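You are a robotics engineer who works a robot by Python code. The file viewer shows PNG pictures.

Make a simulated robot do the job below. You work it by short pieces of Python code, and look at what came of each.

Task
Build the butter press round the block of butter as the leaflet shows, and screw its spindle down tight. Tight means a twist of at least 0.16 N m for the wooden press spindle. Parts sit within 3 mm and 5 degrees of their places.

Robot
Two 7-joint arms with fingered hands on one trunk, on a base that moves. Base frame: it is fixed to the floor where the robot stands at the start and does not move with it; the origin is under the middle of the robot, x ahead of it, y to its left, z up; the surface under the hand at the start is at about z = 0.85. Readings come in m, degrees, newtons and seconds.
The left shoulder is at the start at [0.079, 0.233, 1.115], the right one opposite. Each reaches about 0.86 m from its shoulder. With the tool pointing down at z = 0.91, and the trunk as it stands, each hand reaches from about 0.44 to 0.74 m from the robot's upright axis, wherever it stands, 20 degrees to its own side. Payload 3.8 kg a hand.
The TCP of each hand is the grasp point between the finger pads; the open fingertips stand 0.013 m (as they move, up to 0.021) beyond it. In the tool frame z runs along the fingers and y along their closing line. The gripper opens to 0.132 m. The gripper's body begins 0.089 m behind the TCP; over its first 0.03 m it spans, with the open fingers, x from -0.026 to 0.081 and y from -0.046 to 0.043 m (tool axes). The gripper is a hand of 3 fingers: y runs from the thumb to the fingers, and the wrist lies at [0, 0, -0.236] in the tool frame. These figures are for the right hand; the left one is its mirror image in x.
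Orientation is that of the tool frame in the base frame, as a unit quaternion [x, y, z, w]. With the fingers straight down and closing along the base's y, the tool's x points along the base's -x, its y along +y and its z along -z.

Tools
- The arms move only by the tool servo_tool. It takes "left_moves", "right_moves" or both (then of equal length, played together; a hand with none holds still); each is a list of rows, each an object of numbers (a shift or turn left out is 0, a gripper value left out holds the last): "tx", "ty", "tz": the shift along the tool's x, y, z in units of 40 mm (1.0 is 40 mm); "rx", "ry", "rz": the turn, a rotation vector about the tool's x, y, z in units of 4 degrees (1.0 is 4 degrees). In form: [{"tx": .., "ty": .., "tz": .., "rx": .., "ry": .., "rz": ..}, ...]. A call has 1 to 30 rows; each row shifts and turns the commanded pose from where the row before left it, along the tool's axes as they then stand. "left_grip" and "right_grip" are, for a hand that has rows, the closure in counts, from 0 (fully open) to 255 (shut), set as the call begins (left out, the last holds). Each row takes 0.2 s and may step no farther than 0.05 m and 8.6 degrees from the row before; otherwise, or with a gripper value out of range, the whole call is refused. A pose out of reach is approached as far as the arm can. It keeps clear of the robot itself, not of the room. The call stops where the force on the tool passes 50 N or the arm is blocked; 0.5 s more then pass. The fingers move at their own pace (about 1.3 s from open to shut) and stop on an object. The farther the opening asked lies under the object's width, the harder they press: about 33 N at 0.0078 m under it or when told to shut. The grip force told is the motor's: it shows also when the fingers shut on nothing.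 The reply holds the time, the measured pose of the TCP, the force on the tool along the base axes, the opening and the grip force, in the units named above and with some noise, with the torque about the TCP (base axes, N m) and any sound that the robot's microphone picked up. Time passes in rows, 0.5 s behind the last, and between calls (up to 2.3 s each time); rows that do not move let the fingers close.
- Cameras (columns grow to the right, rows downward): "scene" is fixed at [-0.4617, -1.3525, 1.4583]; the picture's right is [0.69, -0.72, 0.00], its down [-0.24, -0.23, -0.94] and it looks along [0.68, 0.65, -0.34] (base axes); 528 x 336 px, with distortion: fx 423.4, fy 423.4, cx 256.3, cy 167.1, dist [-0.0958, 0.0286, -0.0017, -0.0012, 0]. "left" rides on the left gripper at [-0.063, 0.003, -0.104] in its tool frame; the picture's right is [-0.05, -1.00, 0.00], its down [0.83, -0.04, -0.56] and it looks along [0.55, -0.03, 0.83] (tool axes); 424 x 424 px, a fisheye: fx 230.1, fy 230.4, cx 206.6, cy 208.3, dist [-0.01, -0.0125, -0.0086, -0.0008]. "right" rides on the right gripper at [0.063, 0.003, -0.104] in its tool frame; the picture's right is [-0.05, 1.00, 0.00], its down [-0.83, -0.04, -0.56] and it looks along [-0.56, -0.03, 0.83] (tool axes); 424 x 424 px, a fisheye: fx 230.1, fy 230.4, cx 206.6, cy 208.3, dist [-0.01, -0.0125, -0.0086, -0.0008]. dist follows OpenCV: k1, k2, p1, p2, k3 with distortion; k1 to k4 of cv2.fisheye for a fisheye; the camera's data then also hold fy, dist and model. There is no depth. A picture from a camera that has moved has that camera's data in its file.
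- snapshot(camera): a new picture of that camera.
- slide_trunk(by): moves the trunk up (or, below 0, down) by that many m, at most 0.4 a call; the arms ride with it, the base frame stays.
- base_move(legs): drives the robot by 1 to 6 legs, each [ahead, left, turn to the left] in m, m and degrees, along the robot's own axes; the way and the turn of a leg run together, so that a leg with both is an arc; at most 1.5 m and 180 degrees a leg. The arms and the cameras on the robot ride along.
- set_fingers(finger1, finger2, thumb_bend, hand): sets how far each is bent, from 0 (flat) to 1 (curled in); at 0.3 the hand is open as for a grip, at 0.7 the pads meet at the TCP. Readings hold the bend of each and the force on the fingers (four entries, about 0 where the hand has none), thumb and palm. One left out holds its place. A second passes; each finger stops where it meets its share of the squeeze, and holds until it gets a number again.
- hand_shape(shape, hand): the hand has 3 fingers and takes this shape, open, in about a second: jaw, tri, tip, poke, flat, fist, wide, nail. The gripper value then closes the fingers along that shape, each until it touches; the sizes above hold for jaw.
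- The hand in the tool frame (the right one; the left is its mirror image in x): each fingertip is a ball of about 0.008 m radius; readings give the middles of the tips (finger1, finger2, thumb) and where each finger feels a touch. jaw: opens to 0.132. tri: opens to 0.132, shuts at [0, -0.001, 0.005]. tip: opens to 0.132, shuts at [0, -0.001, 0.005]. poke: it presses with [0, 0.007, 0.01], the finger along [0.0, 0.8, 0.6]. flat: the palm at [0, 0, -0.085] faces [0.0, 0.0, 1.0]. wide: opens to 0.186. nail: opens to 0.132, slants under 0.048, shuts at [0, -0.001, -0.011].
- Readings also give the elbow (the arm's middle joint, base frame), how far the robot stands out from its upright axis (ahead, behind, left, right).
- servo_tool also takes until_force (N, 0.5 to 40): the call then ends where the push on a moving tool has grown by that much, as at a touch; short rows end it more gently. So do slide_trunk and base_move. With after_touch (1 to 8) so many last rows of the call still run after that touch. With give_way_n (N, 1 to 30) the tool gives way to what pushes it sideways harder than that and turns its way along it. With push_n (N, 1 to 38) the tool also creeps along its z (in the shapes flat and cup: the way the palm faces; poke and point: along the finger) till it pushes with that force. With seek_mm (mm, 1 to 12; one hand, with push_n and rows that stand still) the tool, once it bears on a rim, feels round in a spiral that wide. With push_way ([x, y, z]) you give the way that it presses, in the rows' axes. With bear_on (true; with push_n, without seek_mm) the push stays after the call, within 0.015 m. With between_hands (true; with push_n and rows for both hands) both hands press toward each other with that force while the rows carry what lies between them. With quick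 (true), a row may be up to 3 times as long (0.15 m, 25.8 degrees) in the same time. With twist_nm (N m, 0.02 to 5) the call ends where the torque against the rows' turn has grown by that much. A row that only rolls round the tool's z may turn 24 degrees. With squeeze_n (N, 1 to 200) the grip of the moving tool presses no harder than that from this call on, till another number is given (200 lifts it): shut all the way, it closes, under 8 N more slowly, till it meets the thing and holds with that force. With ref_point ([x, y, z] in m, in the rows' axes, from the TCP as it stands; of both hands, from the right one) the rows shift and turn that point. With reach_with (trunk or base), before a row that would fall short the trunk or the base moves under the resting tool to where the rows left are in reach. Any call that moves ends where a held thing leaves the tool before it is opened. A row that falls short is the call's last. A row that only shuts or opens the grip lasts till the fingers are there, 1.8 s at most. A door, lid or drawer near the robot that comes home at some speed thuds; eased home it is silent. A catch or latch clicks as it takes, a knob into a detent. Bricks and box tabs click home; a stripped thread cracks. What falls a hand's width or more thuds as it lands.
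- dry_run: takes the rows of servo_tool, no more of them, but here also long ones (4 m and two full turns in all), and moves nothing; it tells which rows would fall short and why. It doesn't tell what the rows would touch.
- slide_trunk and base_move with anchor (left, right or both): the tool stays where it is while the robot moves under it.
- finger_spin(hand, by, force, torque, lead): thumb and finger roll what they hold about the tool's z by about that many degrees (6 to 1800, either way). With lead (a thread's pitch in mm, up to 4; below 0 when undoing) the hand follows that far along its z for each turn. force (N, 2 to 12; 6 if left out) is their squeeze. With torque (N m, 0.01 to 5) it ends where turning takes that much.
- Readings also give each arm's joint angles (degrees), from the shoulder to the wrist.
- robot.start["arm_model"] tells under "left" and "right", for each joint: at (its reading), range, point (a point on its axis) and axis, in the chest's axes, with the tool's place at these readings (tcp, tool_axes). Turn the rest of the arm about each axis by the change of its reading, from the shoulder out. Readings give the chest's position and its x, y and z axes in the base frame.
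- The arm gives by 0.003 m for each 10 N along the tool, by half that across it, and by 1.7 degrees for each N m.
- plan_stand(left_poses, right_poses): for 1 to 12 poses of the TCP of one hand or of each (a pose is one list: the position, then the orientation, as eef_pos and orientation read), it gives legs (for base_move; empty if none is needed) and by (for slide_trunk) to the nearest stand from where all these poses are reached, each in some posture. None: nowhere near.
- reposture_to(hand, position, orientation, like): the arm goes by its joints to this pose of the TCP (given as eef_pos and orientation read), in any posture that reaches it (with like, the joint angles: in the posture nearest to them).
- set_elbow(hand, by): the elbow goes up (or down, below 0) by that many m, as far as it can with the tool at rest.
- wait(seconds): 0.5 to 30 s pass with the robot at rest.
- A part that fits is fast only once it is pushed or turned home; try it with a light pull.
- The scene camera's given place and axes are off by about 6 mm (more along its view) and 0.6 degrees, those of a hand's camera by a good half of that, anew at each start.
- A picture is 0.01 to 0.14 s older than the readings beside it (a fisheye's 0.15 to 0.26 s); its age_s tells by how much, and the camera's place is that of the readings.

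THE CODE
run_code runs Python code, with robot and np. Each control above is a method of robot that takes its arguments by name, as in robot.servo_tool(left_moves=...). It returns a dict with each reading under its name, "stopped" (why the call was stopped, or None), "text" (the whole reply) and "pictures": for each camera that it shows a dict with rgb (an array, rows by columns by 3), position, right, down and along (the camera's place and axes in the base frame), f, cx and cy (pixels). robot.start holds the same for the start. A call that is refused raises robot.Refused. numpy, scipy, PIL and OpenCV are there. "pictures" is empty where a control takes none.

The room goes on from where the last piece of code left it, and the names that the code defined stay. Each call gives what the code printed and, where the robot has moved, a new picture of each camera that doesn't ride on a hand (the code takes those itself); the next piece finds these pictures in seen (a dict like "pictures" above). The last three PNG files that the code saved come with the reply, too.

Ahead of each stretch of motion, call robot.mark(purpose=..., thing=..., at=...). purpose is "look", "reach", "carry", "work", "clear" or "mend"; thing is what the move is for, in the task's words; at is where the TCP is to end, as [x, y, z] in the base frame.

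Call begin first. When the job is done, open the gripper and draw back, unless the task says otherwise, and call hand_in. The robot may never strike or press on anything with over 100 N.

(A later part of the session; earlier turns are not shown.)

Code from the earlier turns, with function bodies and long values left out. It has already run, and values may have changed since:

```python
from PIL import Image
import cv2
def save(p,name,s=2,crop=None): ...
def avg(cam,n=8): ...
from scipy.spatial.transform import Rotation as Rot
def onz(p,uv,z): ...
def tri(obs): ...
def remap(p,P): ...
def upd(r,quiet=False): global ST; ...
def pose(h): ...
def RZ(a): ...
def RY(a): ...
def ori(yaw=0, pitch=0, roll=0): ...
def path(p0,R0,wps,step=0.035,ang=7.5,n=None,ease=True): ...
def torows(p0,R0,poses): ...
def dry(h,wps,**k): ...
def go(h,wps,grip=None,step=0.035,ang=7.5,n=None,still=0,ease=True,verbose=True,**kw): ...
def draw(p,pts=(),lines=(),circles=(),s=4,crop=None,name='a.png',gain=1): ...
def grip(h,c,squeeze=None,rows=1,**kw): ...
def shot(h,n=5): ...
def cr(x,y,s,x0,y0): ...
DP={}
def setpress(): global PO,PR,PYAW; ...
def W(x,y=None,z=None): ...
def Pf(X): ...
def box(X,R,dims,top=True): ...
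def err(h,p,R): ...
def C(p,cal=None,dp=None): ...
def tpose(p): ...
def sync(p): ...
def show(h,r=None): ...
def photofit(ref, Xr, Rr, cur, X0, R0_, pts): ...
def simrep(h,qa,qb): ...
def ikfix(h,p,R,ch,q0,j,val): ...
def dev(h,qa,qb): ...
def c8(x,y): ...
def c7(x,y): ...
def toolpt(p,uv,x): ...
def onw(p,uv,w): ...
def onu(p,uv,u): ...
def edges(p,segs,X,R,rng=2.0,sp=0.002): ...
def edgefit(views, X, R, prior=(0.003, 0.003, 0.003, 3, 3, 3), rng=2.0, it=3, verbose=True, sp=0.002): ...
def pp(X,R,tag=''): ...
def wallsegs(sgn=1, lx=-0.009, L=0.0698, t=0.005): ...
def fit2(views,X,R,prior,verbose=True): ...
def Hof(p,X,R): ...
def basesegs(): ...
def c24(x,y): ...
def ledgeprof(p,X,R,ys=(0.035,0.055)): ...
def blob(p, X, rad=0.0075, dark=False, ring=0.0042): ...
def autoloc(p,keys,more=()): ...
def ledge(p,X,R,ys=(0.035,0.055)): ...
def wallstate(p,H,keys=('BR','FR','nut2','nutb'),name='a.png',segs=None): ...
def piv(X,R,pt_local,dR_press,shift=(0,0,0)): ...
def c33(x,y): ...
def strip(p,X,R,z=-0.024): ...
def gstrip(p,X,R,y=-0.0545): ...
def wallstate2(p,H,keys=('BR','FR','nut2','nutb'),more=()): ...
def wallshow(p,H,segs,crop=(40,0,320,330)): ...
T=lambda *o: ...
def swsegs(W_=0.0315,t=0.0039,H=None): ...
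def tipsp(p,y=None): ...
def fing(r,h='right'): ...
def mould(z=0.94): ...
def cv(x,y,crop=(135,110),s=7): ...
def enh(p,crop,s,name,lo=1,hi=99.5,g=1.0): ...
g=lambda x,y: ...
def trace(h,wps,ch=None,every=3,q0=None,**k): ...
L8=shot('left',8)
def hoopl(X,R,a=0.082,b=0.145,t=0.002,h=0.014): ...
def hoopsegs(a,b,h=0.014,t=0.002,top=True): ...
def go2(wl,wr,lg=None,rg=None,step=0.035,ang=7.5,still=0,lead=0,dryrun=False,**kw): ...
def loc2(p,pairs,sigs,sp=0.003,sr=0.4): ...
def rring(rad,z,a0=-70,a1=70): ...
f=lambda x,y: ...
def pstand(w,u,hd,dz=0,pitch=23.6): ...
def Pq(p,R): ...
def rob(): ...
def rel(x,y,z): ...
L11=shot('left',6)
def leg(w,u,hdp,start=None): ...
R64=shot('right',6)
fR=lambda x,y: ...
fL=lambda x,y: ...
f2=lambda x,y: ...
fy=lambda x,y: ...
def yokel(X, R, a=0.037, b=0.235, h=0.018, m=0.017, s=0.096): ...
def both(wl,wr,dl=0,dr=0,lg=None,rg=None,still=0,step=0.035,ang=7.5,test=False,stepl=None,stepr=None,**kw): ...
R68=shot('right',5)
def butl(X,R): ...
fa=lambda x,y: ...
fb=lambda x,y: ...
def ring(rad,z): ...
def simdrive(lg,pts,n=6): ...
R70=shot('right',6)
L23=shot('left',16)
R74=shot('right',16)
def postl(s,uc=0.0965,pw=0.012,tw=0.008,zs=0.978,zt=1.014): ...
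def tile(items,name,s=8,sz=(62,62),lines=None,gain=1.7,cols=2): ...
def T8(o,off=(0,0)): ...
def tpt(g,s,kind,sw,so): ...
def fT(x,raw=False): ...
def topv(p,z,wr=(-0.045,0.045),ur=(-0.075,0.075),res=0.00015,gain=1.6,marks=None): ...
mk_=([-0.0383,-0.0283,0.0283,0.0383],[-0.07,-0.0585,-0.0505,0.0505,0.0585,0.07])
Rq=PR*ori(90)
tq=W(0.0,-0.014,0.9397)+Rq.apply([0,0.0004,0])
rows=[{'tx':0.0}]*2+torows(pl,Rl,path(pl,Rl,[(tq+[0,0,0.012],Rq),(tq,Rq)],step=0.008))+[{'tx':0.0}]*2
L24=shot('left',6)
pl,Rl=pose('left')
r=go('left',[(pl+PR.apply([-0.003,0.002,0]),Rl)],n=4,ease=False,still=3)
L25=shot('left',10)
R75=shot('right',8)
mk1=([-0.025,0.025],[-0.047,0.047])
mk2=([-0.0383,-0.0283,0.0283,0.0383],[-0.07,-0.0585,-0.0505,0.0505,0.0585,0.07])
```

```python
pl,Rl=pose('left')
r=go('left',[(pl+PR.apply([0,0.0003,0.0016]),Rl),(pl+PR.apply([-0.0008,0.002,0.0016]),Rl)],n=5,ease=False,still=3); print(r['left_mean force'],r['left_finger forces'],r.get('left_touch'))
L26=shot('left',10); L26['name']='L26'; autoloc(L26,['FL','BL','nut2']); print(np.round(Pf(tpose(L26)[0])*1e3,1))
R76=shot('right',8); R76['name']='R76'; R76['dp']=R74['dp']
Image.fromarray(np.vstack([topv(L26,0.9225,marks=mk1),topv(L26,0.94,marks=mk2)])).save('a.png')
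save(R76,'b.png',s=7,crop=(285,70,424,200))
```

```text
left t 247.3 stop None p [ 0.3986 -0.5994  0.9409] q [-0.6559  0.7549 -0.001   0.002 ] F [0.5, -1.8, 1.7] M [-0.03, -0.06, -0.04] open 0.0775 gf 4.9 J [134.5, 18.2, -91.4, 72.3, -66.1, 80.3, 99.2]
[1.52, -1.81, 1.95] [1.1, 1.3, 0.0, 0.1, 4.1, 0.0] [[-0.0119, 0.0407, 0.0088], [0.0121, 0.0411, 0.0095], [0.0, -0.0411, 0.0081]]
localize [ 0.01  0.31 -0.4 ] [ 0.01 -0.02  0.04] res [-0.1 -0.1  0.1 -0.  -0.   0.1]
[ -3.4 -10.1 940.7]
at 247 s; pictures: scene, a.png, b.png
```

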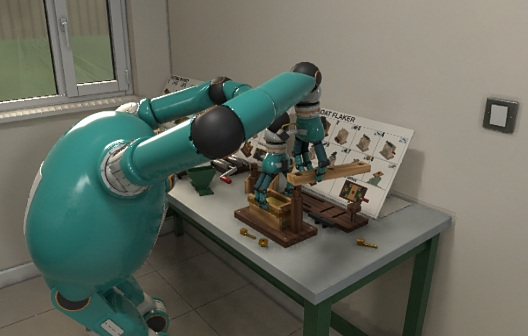

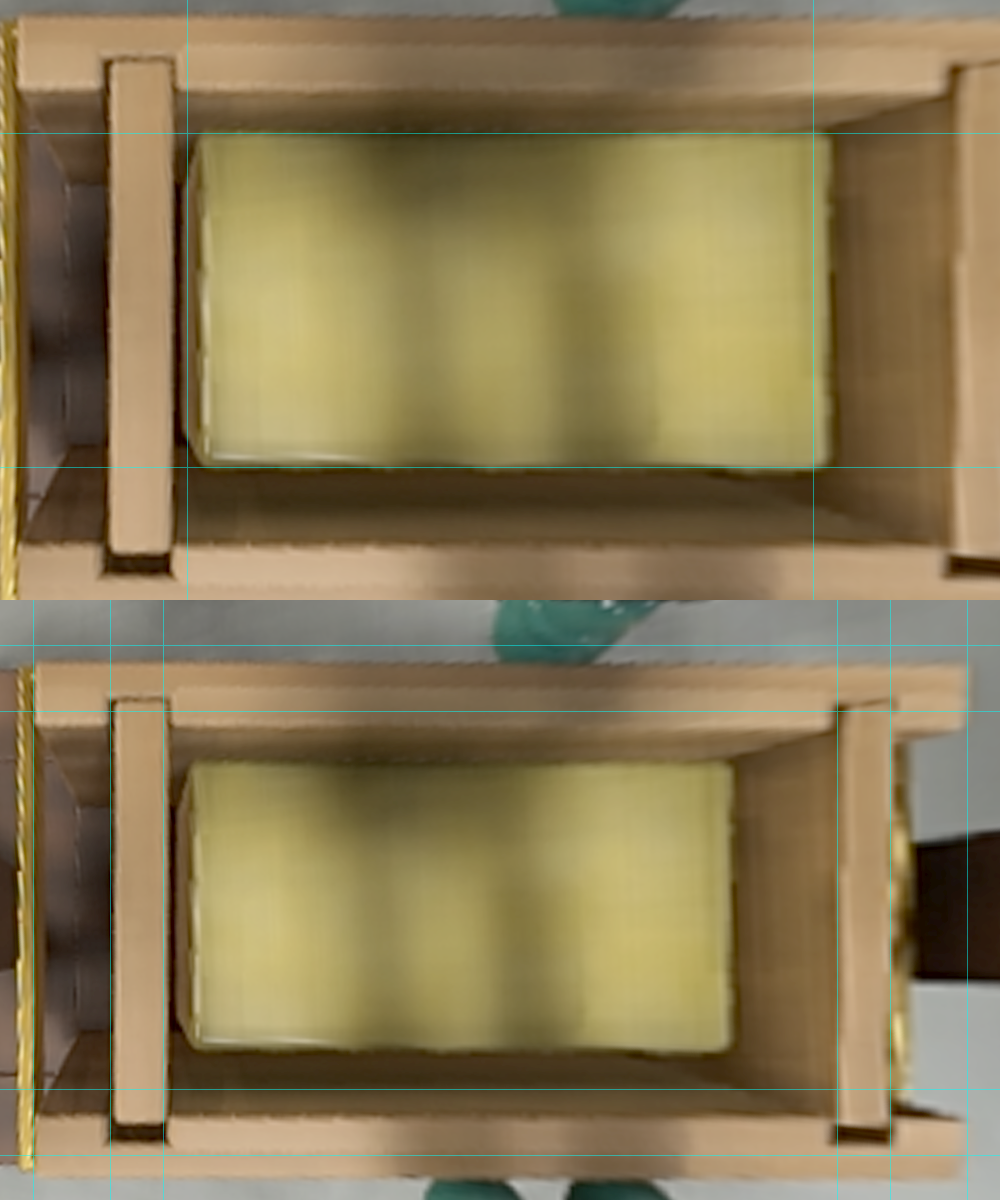

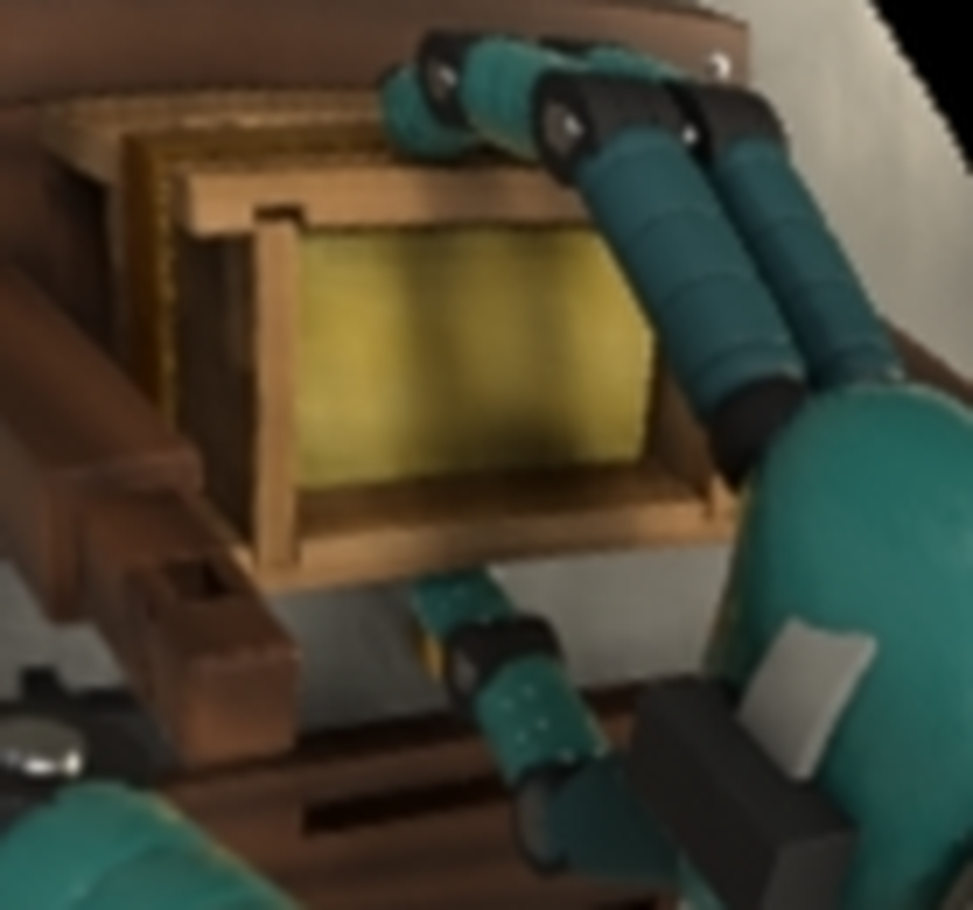

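```python
pl,Rl=pose('left')
r=go('left',[(pl+PR.apply([0.0012,0.0012,0.0003]),Rl),(pl+PR.apply([0.0036,0.0016,0.0003]),Rl)],n=4,ease=False,still=2); print(r['left_mean force'],r['left_finger forces'],r.get('left_touch'))
r=grip('left',85,rows=2)
L27=shot('left',10); L27['name']='L27'; autoloc(L27,['FL','BL','nut2']); print(np.round(Pf(tpose(L27)[0])*1e3,1))
R77=shot('right',8); R77['name']='R77'; R77['dp']=R74['dp']
Image.fromarray(np.vstack([topv(L27,0.9225,marks=mk1),topv(L27,0.94,marks=mk2)])).save('a.png')
draw(C(R77),lines=hoopl(W(0,0,0.928),PR,h=0.012)[:1]+[(l,(255,255,0)) for l in mould(0.94)],s=7,crop=(285,70,424,200),name='b.png',gain=1.2)
```

```text
left t 248.6 stop None p [ 0.3997 -0.5997  0.9424] q [-0.6559  0.7549  0.      0.002 ] F [-0.5, -1.7, 3.4] M [0.02, 0.0, 0.0] open 0.0772 gf 4.9 J [134.4, 18.5, -91.3, 72.4, -66.0, 80.3, 98.9]
[-0.16, -2.4, 3.22] [1.7, 1.8, 0.0, 0.0, 3.8, 0.0] [[-0.0121, 0.0407, 0.0086], [0.0114, 0.041, 0.0091], [0.0005, -0.0418, 0.0097]]
left t 250.0 stop None p [ 0.4001 -0.5992  0.941 ] q [-0.6569  0.7539  0.001   0.002 ] F [0.3, 0.7, 0.4] M [-0.01, -0.02, 0.0] open 0.0873 gf 0.1 J [134.3, 18.5, -91.4, 72.5, -66.1, 80.3, 99.0]
  tips [[-0.0118, 0.0521, 0.0049], [0.0116, 0.0516, 0.0054], [-0.0006, -0.0528, 0.0041]] ff [0.1, 0.0, 0.0, 0.0, 0.1, 0.0]
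localize [-0.06  0.24  0.21] [-0.02 -0.04  0.03] res [-0.  -0.1  0.1  0.1 -0.1  0.1]
[ -0.9  -8.1 940.1]
at 250 s; pictures: scene, a.png, b.png
```

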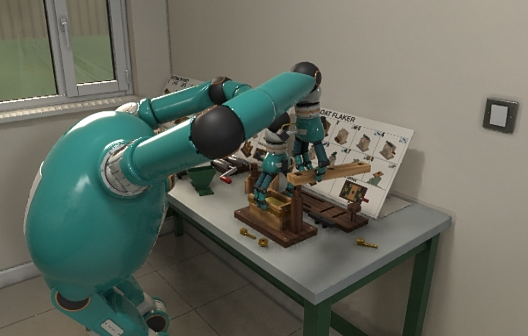

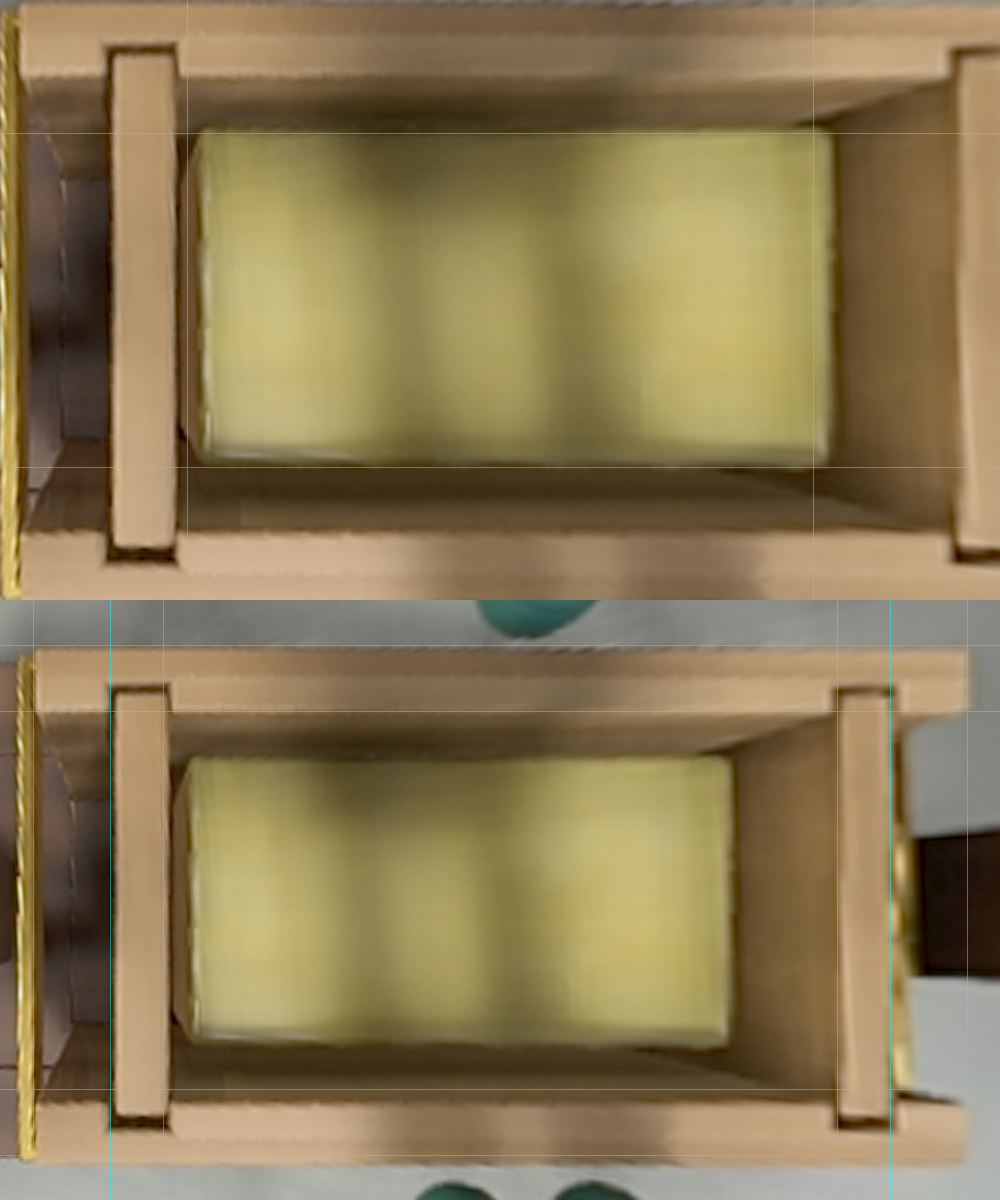

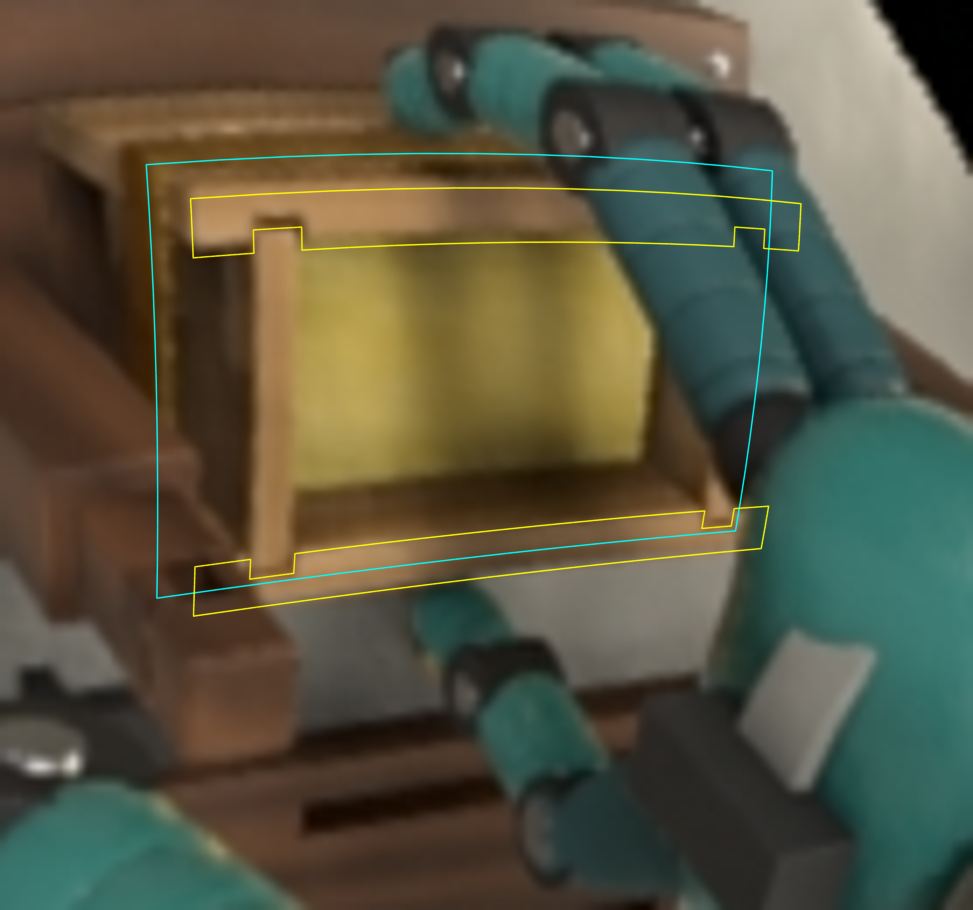

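```python
L8.pop('dp',None); L11['dp']=DP['L11']
save(L11,'a.png',s=9,crop=(205,225,315,320)); save(R64,'b.png',s=14,crop=(0,185,65,260)); save(L8,'c.png',s=7,crop=(330,120,424,260))
```

```text
at 250 s; pictures: a.png, b.png, c.png
```

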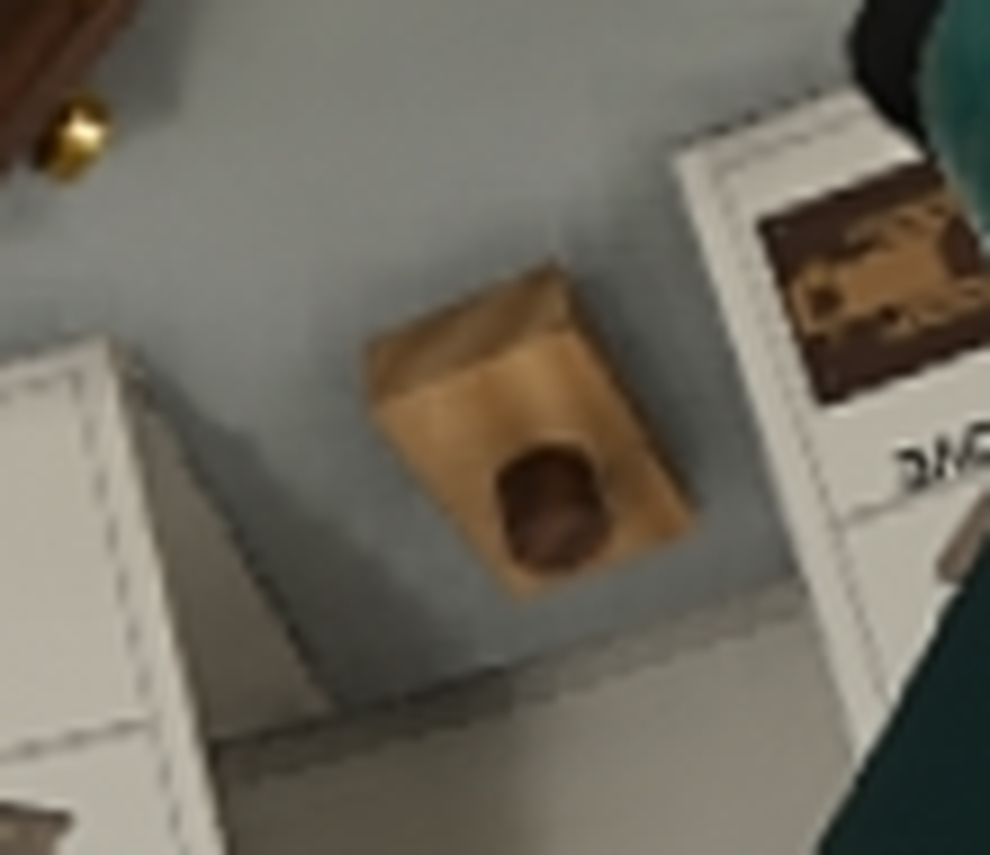

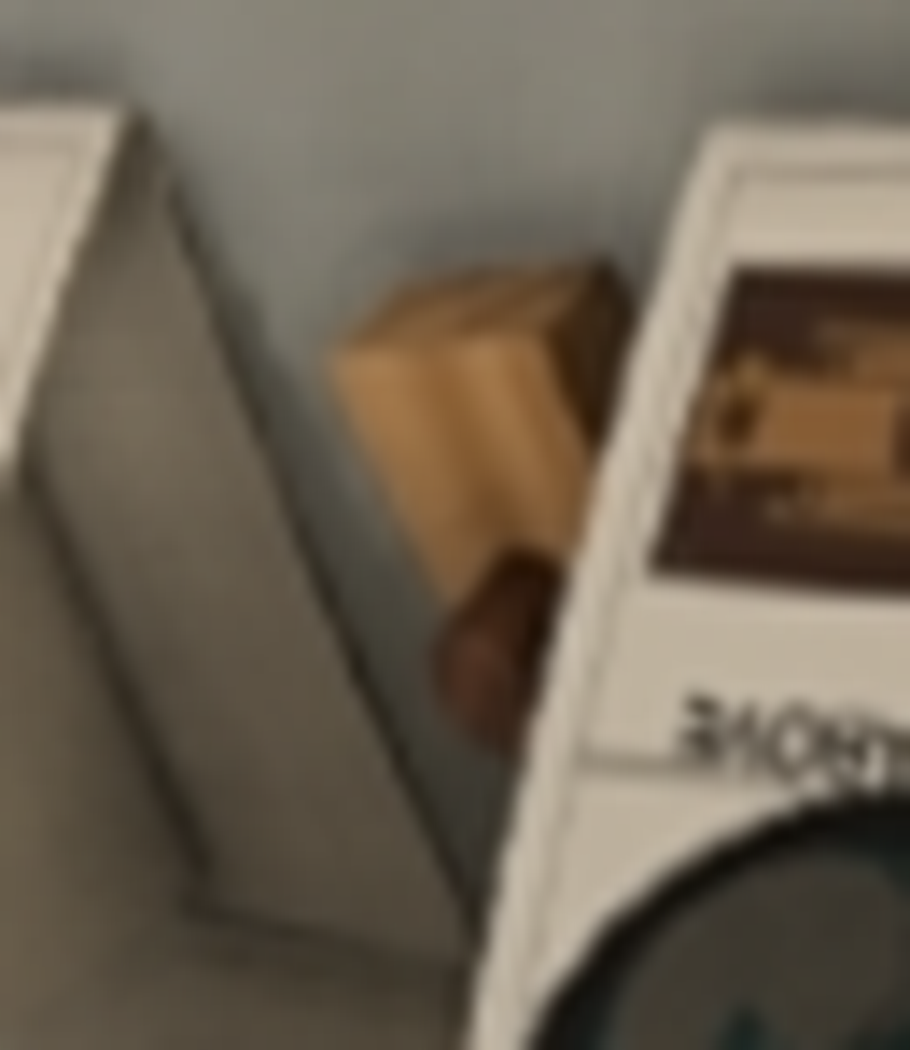

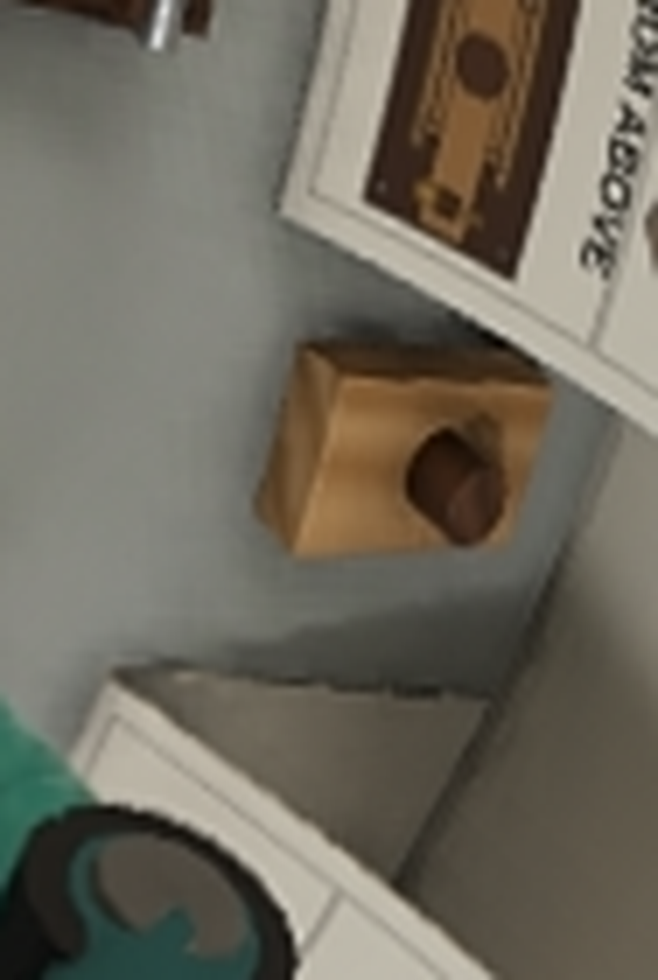

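```python
g11=lambda x,y: cr(x,y,9,205,225); g64=lambda x,y: cr(x,y,14,0,185); g8=lambda x,y: cr(x,y,7,330,120)
c11,c64,c8=C(L11),C(R64),C(L8)
for n,o in dict(nl=[(c11,g11(580,325)),(c64,g64(545,340)),(c8,g8(340,375))],nr=[(c11,g11(372,408)),(c64,g64(328,362)),(c8,g8(293,556))],nlb=[(c11,g11(553,260)),(c64,g64(608,262)),(c8,g8(300,342))],
  knob=[(c11,g11(558,535)),(c64,g64(492,680)),(c8,g8(478,503))],lfB=[(c11,g11(672,155)),(c64,g64(708,122)),(c8,g8(278,212))],lfF=[(c11,g11(108,340)),(c64,g64(128,105)),(c8,g8(110,670))]).items():
    t=tri(o); print(n,np.round(Pf(t[0])*1e3,1),t[1:] )
for z in (0.868,0.870,0.872):
    P=np.array([Pf(onz(c11,g11(*u),z)) for u in[(580,325),(372,408),(520,603),(697,522)]]); Q=np.array([Pf(onz(c8,g8(*u),z)) for u in[(340,375),(293,556),(510,548),(552,383)]])
    for A in (P,Q): print(z,np.round(A.mean(0),4),np.round([np.linalg.norm(A[i]-A[(i+1)%4]) for i in range(4)],4),'yaw',np.round(np.degrees(np.arctan2(*((A[2]+A[3]-A[0]-A[1])[[1,0]]))),1))
print('wall',Pf(onz(c11,g11(500,665),0.85)),Pf(onz(c11,g11(800,580),0.85)))
print('leaflet edge pts',[np.round(Pf(onu(c11,g11(*u),0.396)),3) for u in [(857,760)]],[np.round(Pf(onu(c8,g8(*u),0.396)),3) for u in [(657,438)]])
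```

```text
nl [306.6 354.6 871.9] ([0.674377140532854, 0.38913870199940176, 0.6191562783664815],)
nr [312.2 301.4 872.5] ([0.8715906524035386, 0.29914276678633456, 0.6890052074366716],)
nlb [307.  353.1 850.5] ([1.0057593277796784, 0.45727496124121186, 0.6307743245666837],)
knob [355.4 334.3 894. ] ([0.7549598872886062, 0.26429769836820005, 1.072239323611093],)
lfB [280.3 388.2 855.8] ([0.7695678660338943, 0.25881545249954313, 0.5977632851272361],)
lfF [277.6 248.9 855.3] ([0.2852459773300571, 0.19466476658002357, 0.44496451221967576],)
0.868 [0.3604 0.3341 0.868 ] [0.0543 0.1    0.0543 0.0939] yaw 6.7
0.868 [0.3643 0.3303 0.868 ] [0.0549 0.1012 0.0562 0.0982] yaw 6.2
0.87 [0.3578 0.3344 0.87  ] [0.054  0.0994 0.0539 0.0933] yaw 6.7
0.87 [0.3619 0.3311 0.87  ] [0.0545 0.1006 0.0559 0.0975] yaw 6.2
0.872 [0.3552 0.3347 0.872 ] [0.0536 0.0988 0.0536 0.0928] yaw 6.7
0.872 [0.3595 0.332  0.872 ] [0.0542 0.0999 0.0555 0.0969] yaw 6.2
wall [0.4699 0.2958 0.85  ] [0.4761 0.3893 0.85  ]
leaflet edge pts [array([0.479, 1.063, 0.633])] [array([-0.239,  0.963,  0.987])]
at 250 s; pictures: none, as the robot has not moved
```

```python
def handbox(p_tcp,R,mir):
    L=[]
    for z in (-0.089,-0.119):
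        P=np.array([[-0.026*mir,-0.046,z],[0.081*mir,-0.046,z],[0.081*mir,0.043,z],[-0.026*mir,0.043,z],[-0.026*mir,-0.046,z]]); L.append((R.apply(P)+p_tcp,(255,255,0)))
    P=np.array([[0,0,0],[0,0,-0.236]]); L.append((R.apply(P)+p_tcp,(255,0,0)))
    P=np.array([[0.063*mir,-0.02,-0.104],[0.063*mir,0.026,-0.104]]); L.append((R.apply(P)+p_tcp,(255,0,255)))
    return L
def stp(p,h): return np.array(p['st'][h+'_eef_pos']),Rot.from_quat(p['st'][h+'_orientation'])
draw(C(R68),lines=handbox(*stp(R68,'left'),-1),s=6,crop=(300,150,424,330),name='a.png',gain=1.3)
draw(C(R70),lines=handbox(*stp(R70,'left'),-1),s=7,crop=(340,180,424,320),name='b.png',gain=1.3)
sc=avg('scene',6); sc['h']='scene'
draw(C(sc),lines=handbox(*pose('left'),-1)+handbox(*pose('right'),1),s=9,crop=(245,85,345,195),name='c.png',gain=1.5)
```

```text
at 250 s; pictures: a.png, b.png, c.png
```

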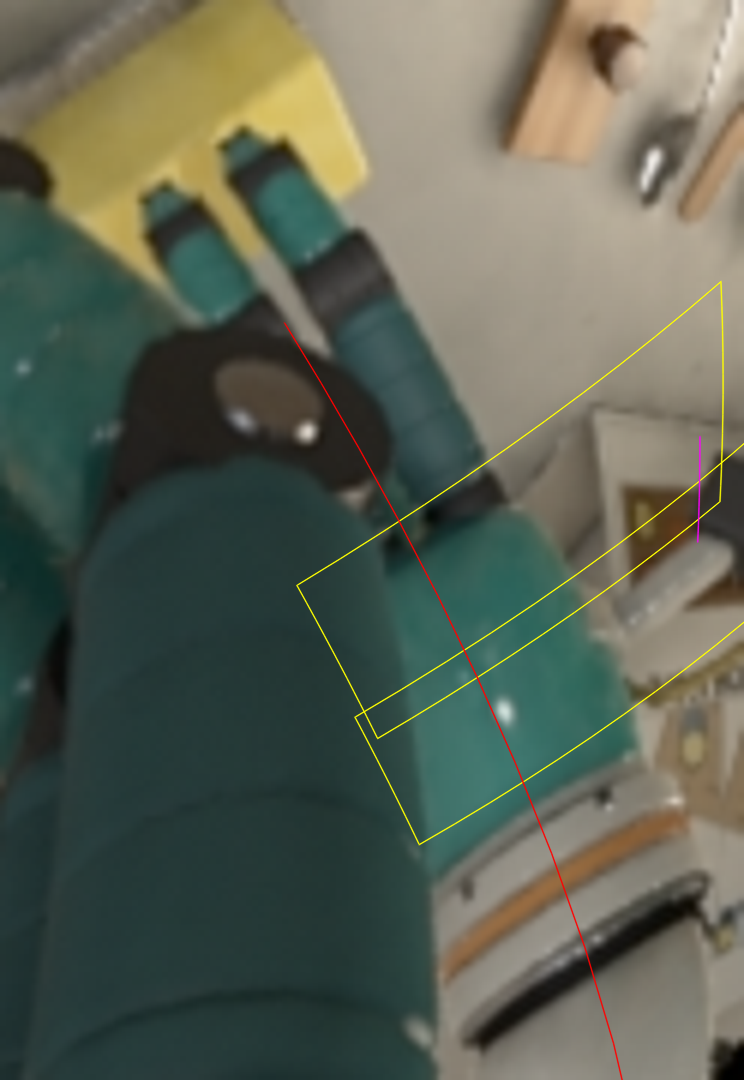

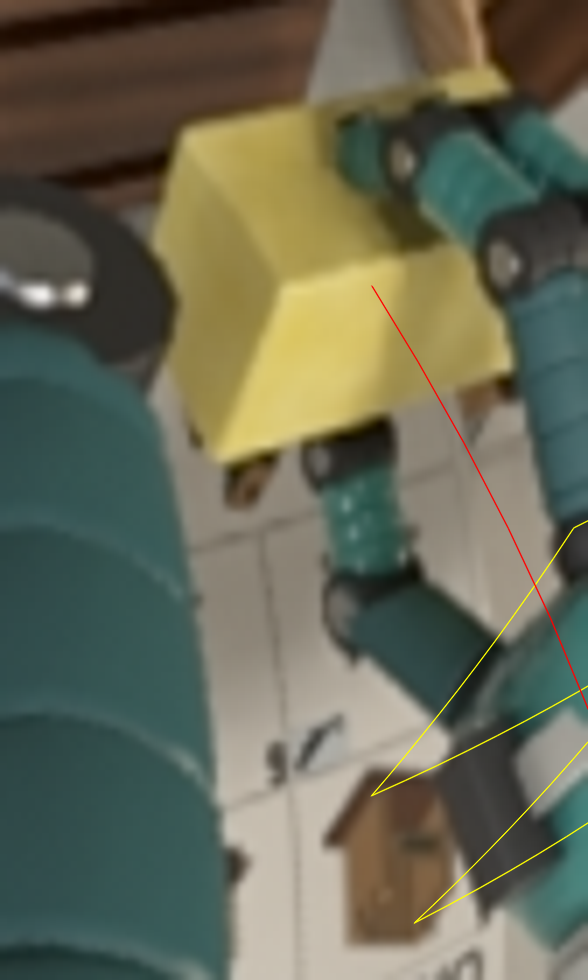

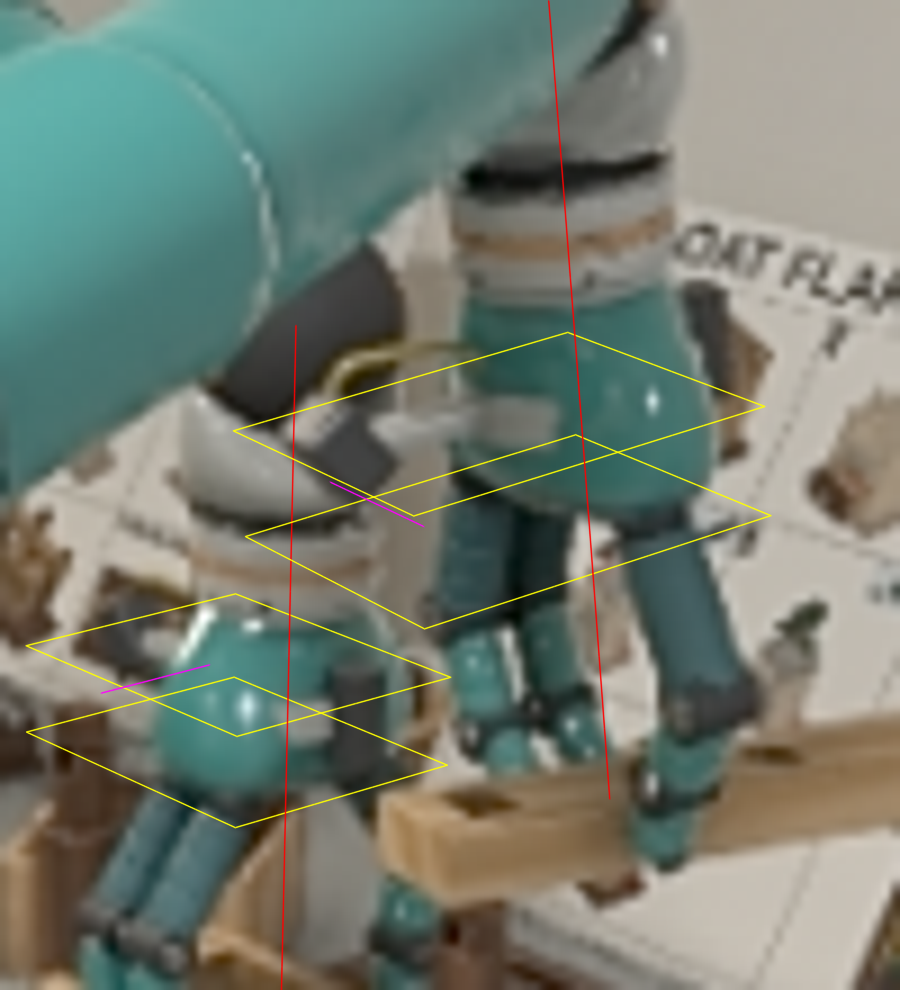

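```python
XF=W(0.357,0.3335,0.872); RF=PR*RZ(6.4)
Rf=PR*RY(-7)*ori(113); print('tool z',np.round(PR.inv().apply(Rf.apply([0,0,1])),3))
tf=W(0.357,0.3335,0.8905); zf=Rf.apply([0,0,1])
sync(L27); pl,Rl=pose('left')
wps=[(pl+[0,0,0.035],Rl),(W(0.07,0.02,1.015),Rl),(W(0.21,0.22,1.025),Rf),(W(0.315,0.33,0.995),Rf),(tf-zf*0.055,Rf)]
dry('left',wps+[(tf,Rf)])
trace('left',wps+[(tf,Rf)],every=4)
```

```text
tool z [ 0.122 -0.    -0.993]
20 every row is in reach
left fingertips at the last pose, as now bent (base frame): [[0.751, -0.312, 0.879], [0.757, -0.335, 0.88], [0.855, -0.296, 0.892]]
0 [ 0.4   -0.598  0.957] [135.  19. -90.  72. -66.  83.  99.] err 0.0000 0.0 margin 32 elbow [ 0.46 -0.31  1.22]
4 [ 0.499 -0.567  1.018] [139.  28. -93.  65. -61.  88.  87.] err 0.0000 0.0 margin 27 elbow [ 0.48 -0.27  1.25]
8 [ 0.587 -0.464  1.024] [137.  48. -94.  80. -67.  86.  95.] err 0.0000 0.0 margin 29 elbow [ 0.52 -0.16  1.26]
12 [ 0.679 -0.363  1.021] [133.  62. -96.  82. -72.  87.  89.] err 0.0000 0.0 margin 28 elbow [ 0.54 -0.08  1.25]
16 [ 0.782 -0.308  0.972] [124.  62. -96.  63. -74.  83.  69.] err 0.0000 0.0 margin 32 elbow [ 0.55 -0.08  1.21]
19 [ 0.802 -0.309  0.89 ] [114.  58. -92.  58. -79.  77.  67.] err 0.0000 0.0 margin 38 elbow [ 0.56 -0.09  1.16]
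at 250 s; pictures: scene
```

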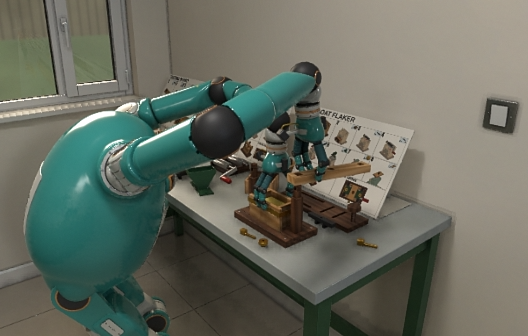

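```python
Rf=PR*RY(-4)*ori(114); zf=Rf.apply([0,0,1])
wps=[(pl+[0,0,0.035],Rl),(W(0.07,0.02,1.015),Rl),(W(0.21,0.22,1.025),Rf),(W(0.312,0.33,0.995),Rf),(tf-zf*0.05+PR.apply([-0.006,0,0]),Rf)]
robot.mark(purpose='reach',thing='follower',at=[float(v) for v in tf])
P=path(pl,Rl,wps); rows=torows(pl,Rl,P)
r=upd(robot.servo_tool(left_moves=rows[:2]+rows[2:]+[{'tx':0.0}]*3,left_grip=None if False else 85)) if False else None
r=upd(robot.servo_tool(left_moves=rows[:3])); 
r=upd(robot.servo_tool(left_moves=rows[3:]+[{'tx':0.0}]*3,left_grip=162)); show('left',r)
L28=shot('left',8); L28['name']='L28'
def foll(X,R,a=0.099,b=0.055,h=0.022,kr=0.013,kh=0.021):
    t=np.linspace(0,2*np.pi,24)
    return [(l,(0,255,255)) for l in box(X,R,(a,b,h))]+[(R.apply(np.stack([kr*np.cos(t),kr*np.sin(t),0*t+z],1))+X,(255,255,0)) for z in (0,kh)]
draw(C(L28),lines=foll(XF,RF),s=2.5,name='a.png',gain=1.2)
draw(C(L28),lines=foll(XF,RF),s=6,crop=(125,70,295,220),name='b.png',gain=1.4)
```

```text
left t 254.8 stop None p [ 0.7953 -0.3081  0.9384] q [ 0.7969 -0.603   0.032  -0.017 ] F [-0.4, 0.4, 0.1] M [0.01, 0.02, 0.02] open 0.0477 gf 0.1 J [120.4, 57.3, -97.7, 53.4, -71.5, 82.6, 63.8]
at 255 s; pictures: scene, a.png, b.png
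```

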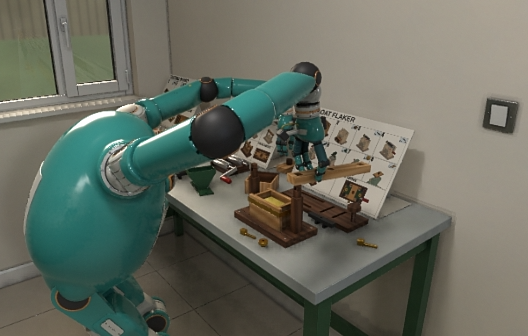

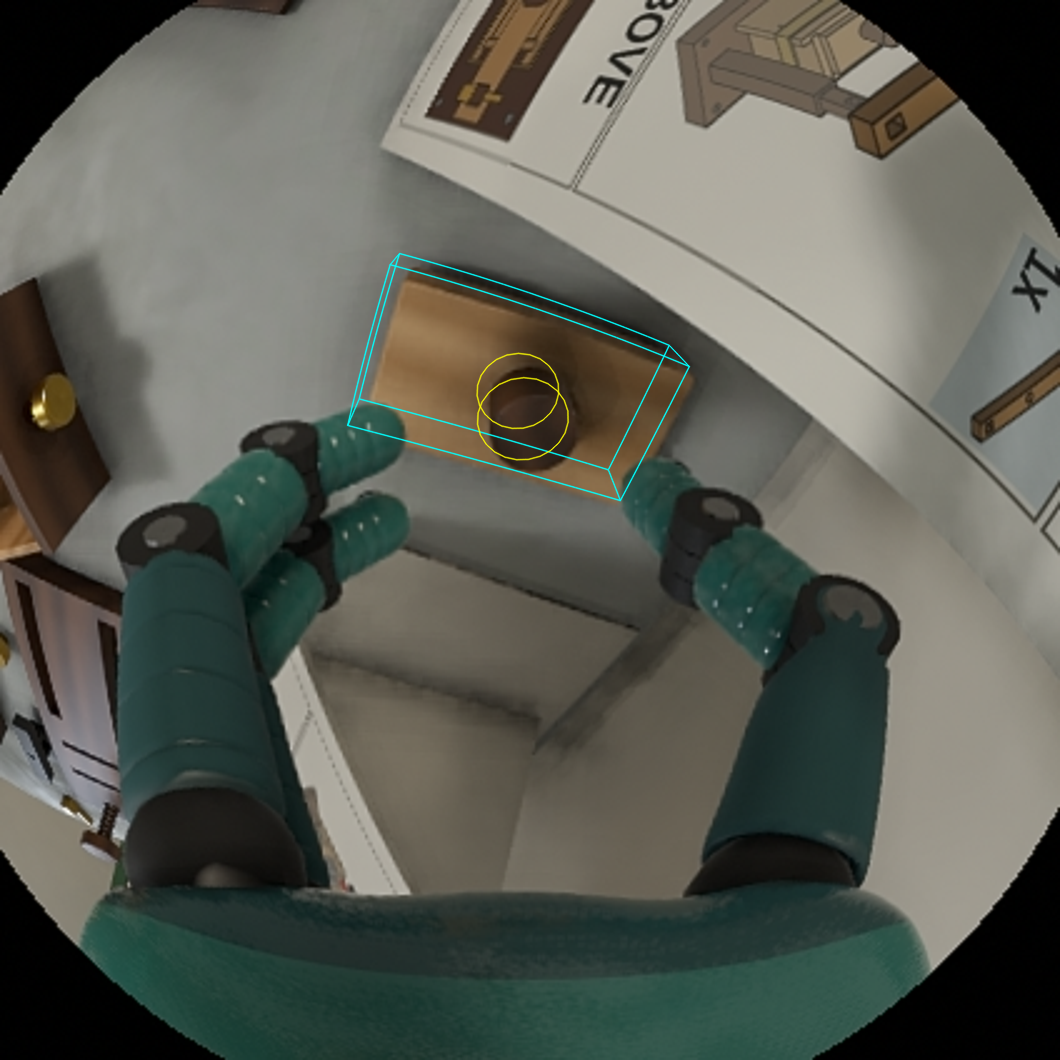

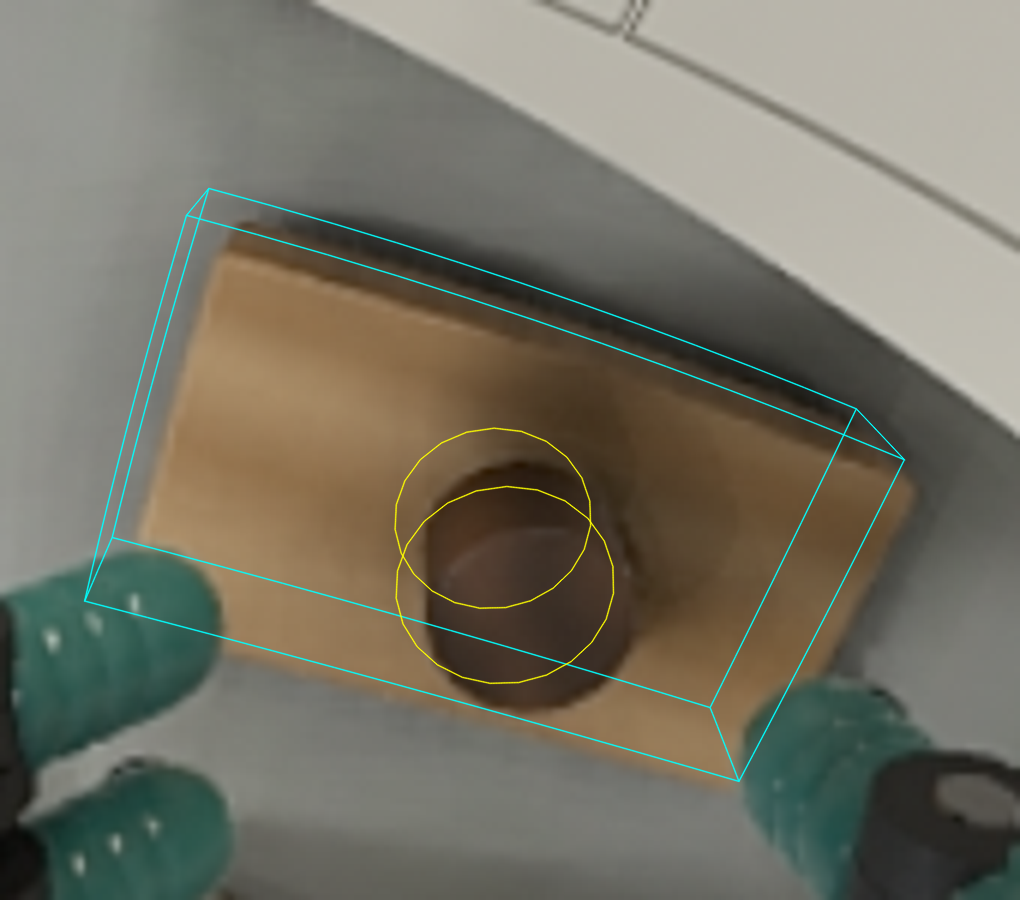

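```python
g28=lambda x,y: cr(x,y,6,125,70); c28=C(L28)
print('bottom nl',Pf(onz(c28,g28(238,222),0.85)))
for z in (0.868,0.870,0.872):
    print(z,[np.round(Pf(onz(c28,g28(*u),z))*1e3,1)[:2].tolist() for u in [(218,257),(917,488),(140,535),(230,652),(720,790),(830,672)]])
for z in (0.888,0.890,0.892):
    print('knob',z,[np.round(Pf(onz(c28,g28(*u),z))*1e3,1)[:2].tolist() for u in [(532,618),(427,610),(636,615),(535,710),(545,526)]])
for n,o in dict(nl=[(c11,g11(580,325)),(c64,g64(545,340)),(c8,g8(340,375)),(c28,g28(218,257))],fl=[(c11,g11(697,522)),(c8,g8(552,383)),(c28,g28(917,488))],nlb=[(c11,g11(553,260)),(c64,g64(608,262)),(c8,g8(300,342)),(c28,g28(238,222))],
  knob=[(c11,g11(558,535)),(c64,g64(492,680)),(c8,g8(478,503)),(c28,g28(532,618))],lfB=[(c11,g11(672,155)),(c64,g64(708,122)),(c8,g8(278,212)),(c28,cr(382,146,2.5,0,0))]).items():
    t=tri(o); print(n,np.round(Pf(t[0])*1e3,1),np.round(t[1],1))
```

```text
bottom nl [0.3104 0.3524 0.85  ]
0.868 [[310.4, 350.9], [409.4, 363.1], [314.8, 311.0], [332.8, 299.0], [409.7, 307.1], [414.1, 332.2]]
0.87 [[310.4, 351.3], [408.3, 363.4], [314.9, 311.9], [332.6, 300.0], [408.6, 308.1], [412.9, 332.9]]
0.872 [[310.5, 351.8], [407.2, 363.7], [314.9, 312.8], [332.4, 301.1], [407.5, 309.1], [411.8, 333.6]]
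knob 0.888 [[363.3, 329.2], [351.0, 324.9], [375.0, 335.1], [369.7, 317.6], [359.1, 341.0]]
knob 0.89 [[362.7, 330.1], [350.5, 325.7], [374.2, 335.9], [369.0, 318.6], [358.5, 341.6]]
knob 0.892 [[362.1, 330.9], [350.0, 326.6], [373.4, 336.6], [368.3, 319.5], [357.9, 342.3]]
nl [309.4 352.9 869.6] [1.3 0.4 0.2 2.5]
fl [410.3 363.8 865.1] [1.2 0.8 1.5]
nlb [309.3 352.1 848.3] [1.1 0.7 0.5 1.3]
knob [359.8 332.1 891.3] [1.2 1.2 0.8 3.6]
lfB [283.5 387.  852.5] [1.1 1.  0.4 2.1]
at 255 s; pictures: none, as the robot has not moved
```

```python
XF=W(0.3627,0.3301,0.870); RF=PR*RZ(7.0)
sync(L28)
tf=W(0.3627,0.3301,0.8885)-Rf.apply([0,0.002,0])
robot.mark(purpose='reach',thing='follower',at=[float(v) for v in tf])
r=go('left',[(tf+[0,0,0.022],Rf),(tf,Rf)],step=0.014,still=2); err('left',tf,Rf); print(r['left_mean force'])
L29=shot('left',6); L29['name']='L29'
FS=[((-0.045,0.0275,0),(0.045,0.0275,0)),((-0.0495,-0.015,0),(-0.0495,0.024,0)),((0.0495,0.0,0),(0.0495,0.024,0))]
XF2,RF2=edgefit([(L29,FS)],XF,RF,prior=(0.002,0.002,0.001,0.1,0.1,1),rng=2.5,sp=0.003); pp(XF2,RF2,'follower'); print(Hof(L29,XF2+[0,0,0.015],RF2)[0],[t[2] for t in tipsp(L29)])
draw(C(L29),lines=foll(XF2,RF2,h=0.02,kh=0.02),circles=[(t,0.008) for t in tipsp(L29)],s=4,crop=(90,70,340,280),name='b.png',gain=1.4)
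```

```text
left t 256.3 stop None p [ 0.8071 -0.3138  0.8903] q [ 0.8   -0.599  0.03  -0.016] F [-0.3, -0.1, 3.7] M [0.03, 0.08, -0.01] open 0.0479 gf 0.1 J [115.3, 53.1, -97.4, 47.5, -71.7, 79.0, 61.7]
  err mm (press axes) [-1.4 -0.9  1.7] deg [-0.08  0.1   0.28]
[-0.4, 0.01, 3.57]
  edge res {0: (27, -0.03), 1: (9, 0.07), 2: (7, 0.04)}
follower press mm [361.77 330.42 869.82] deg [ 0.  -0.   7.3]
[-0.0016  0.001   0.0057] [np.float64(0.8833798901458054), np.float64(0.8835243279400582), np.float64(0.8890244894256013)]
at 256 s; pictures: scene, b.png
```

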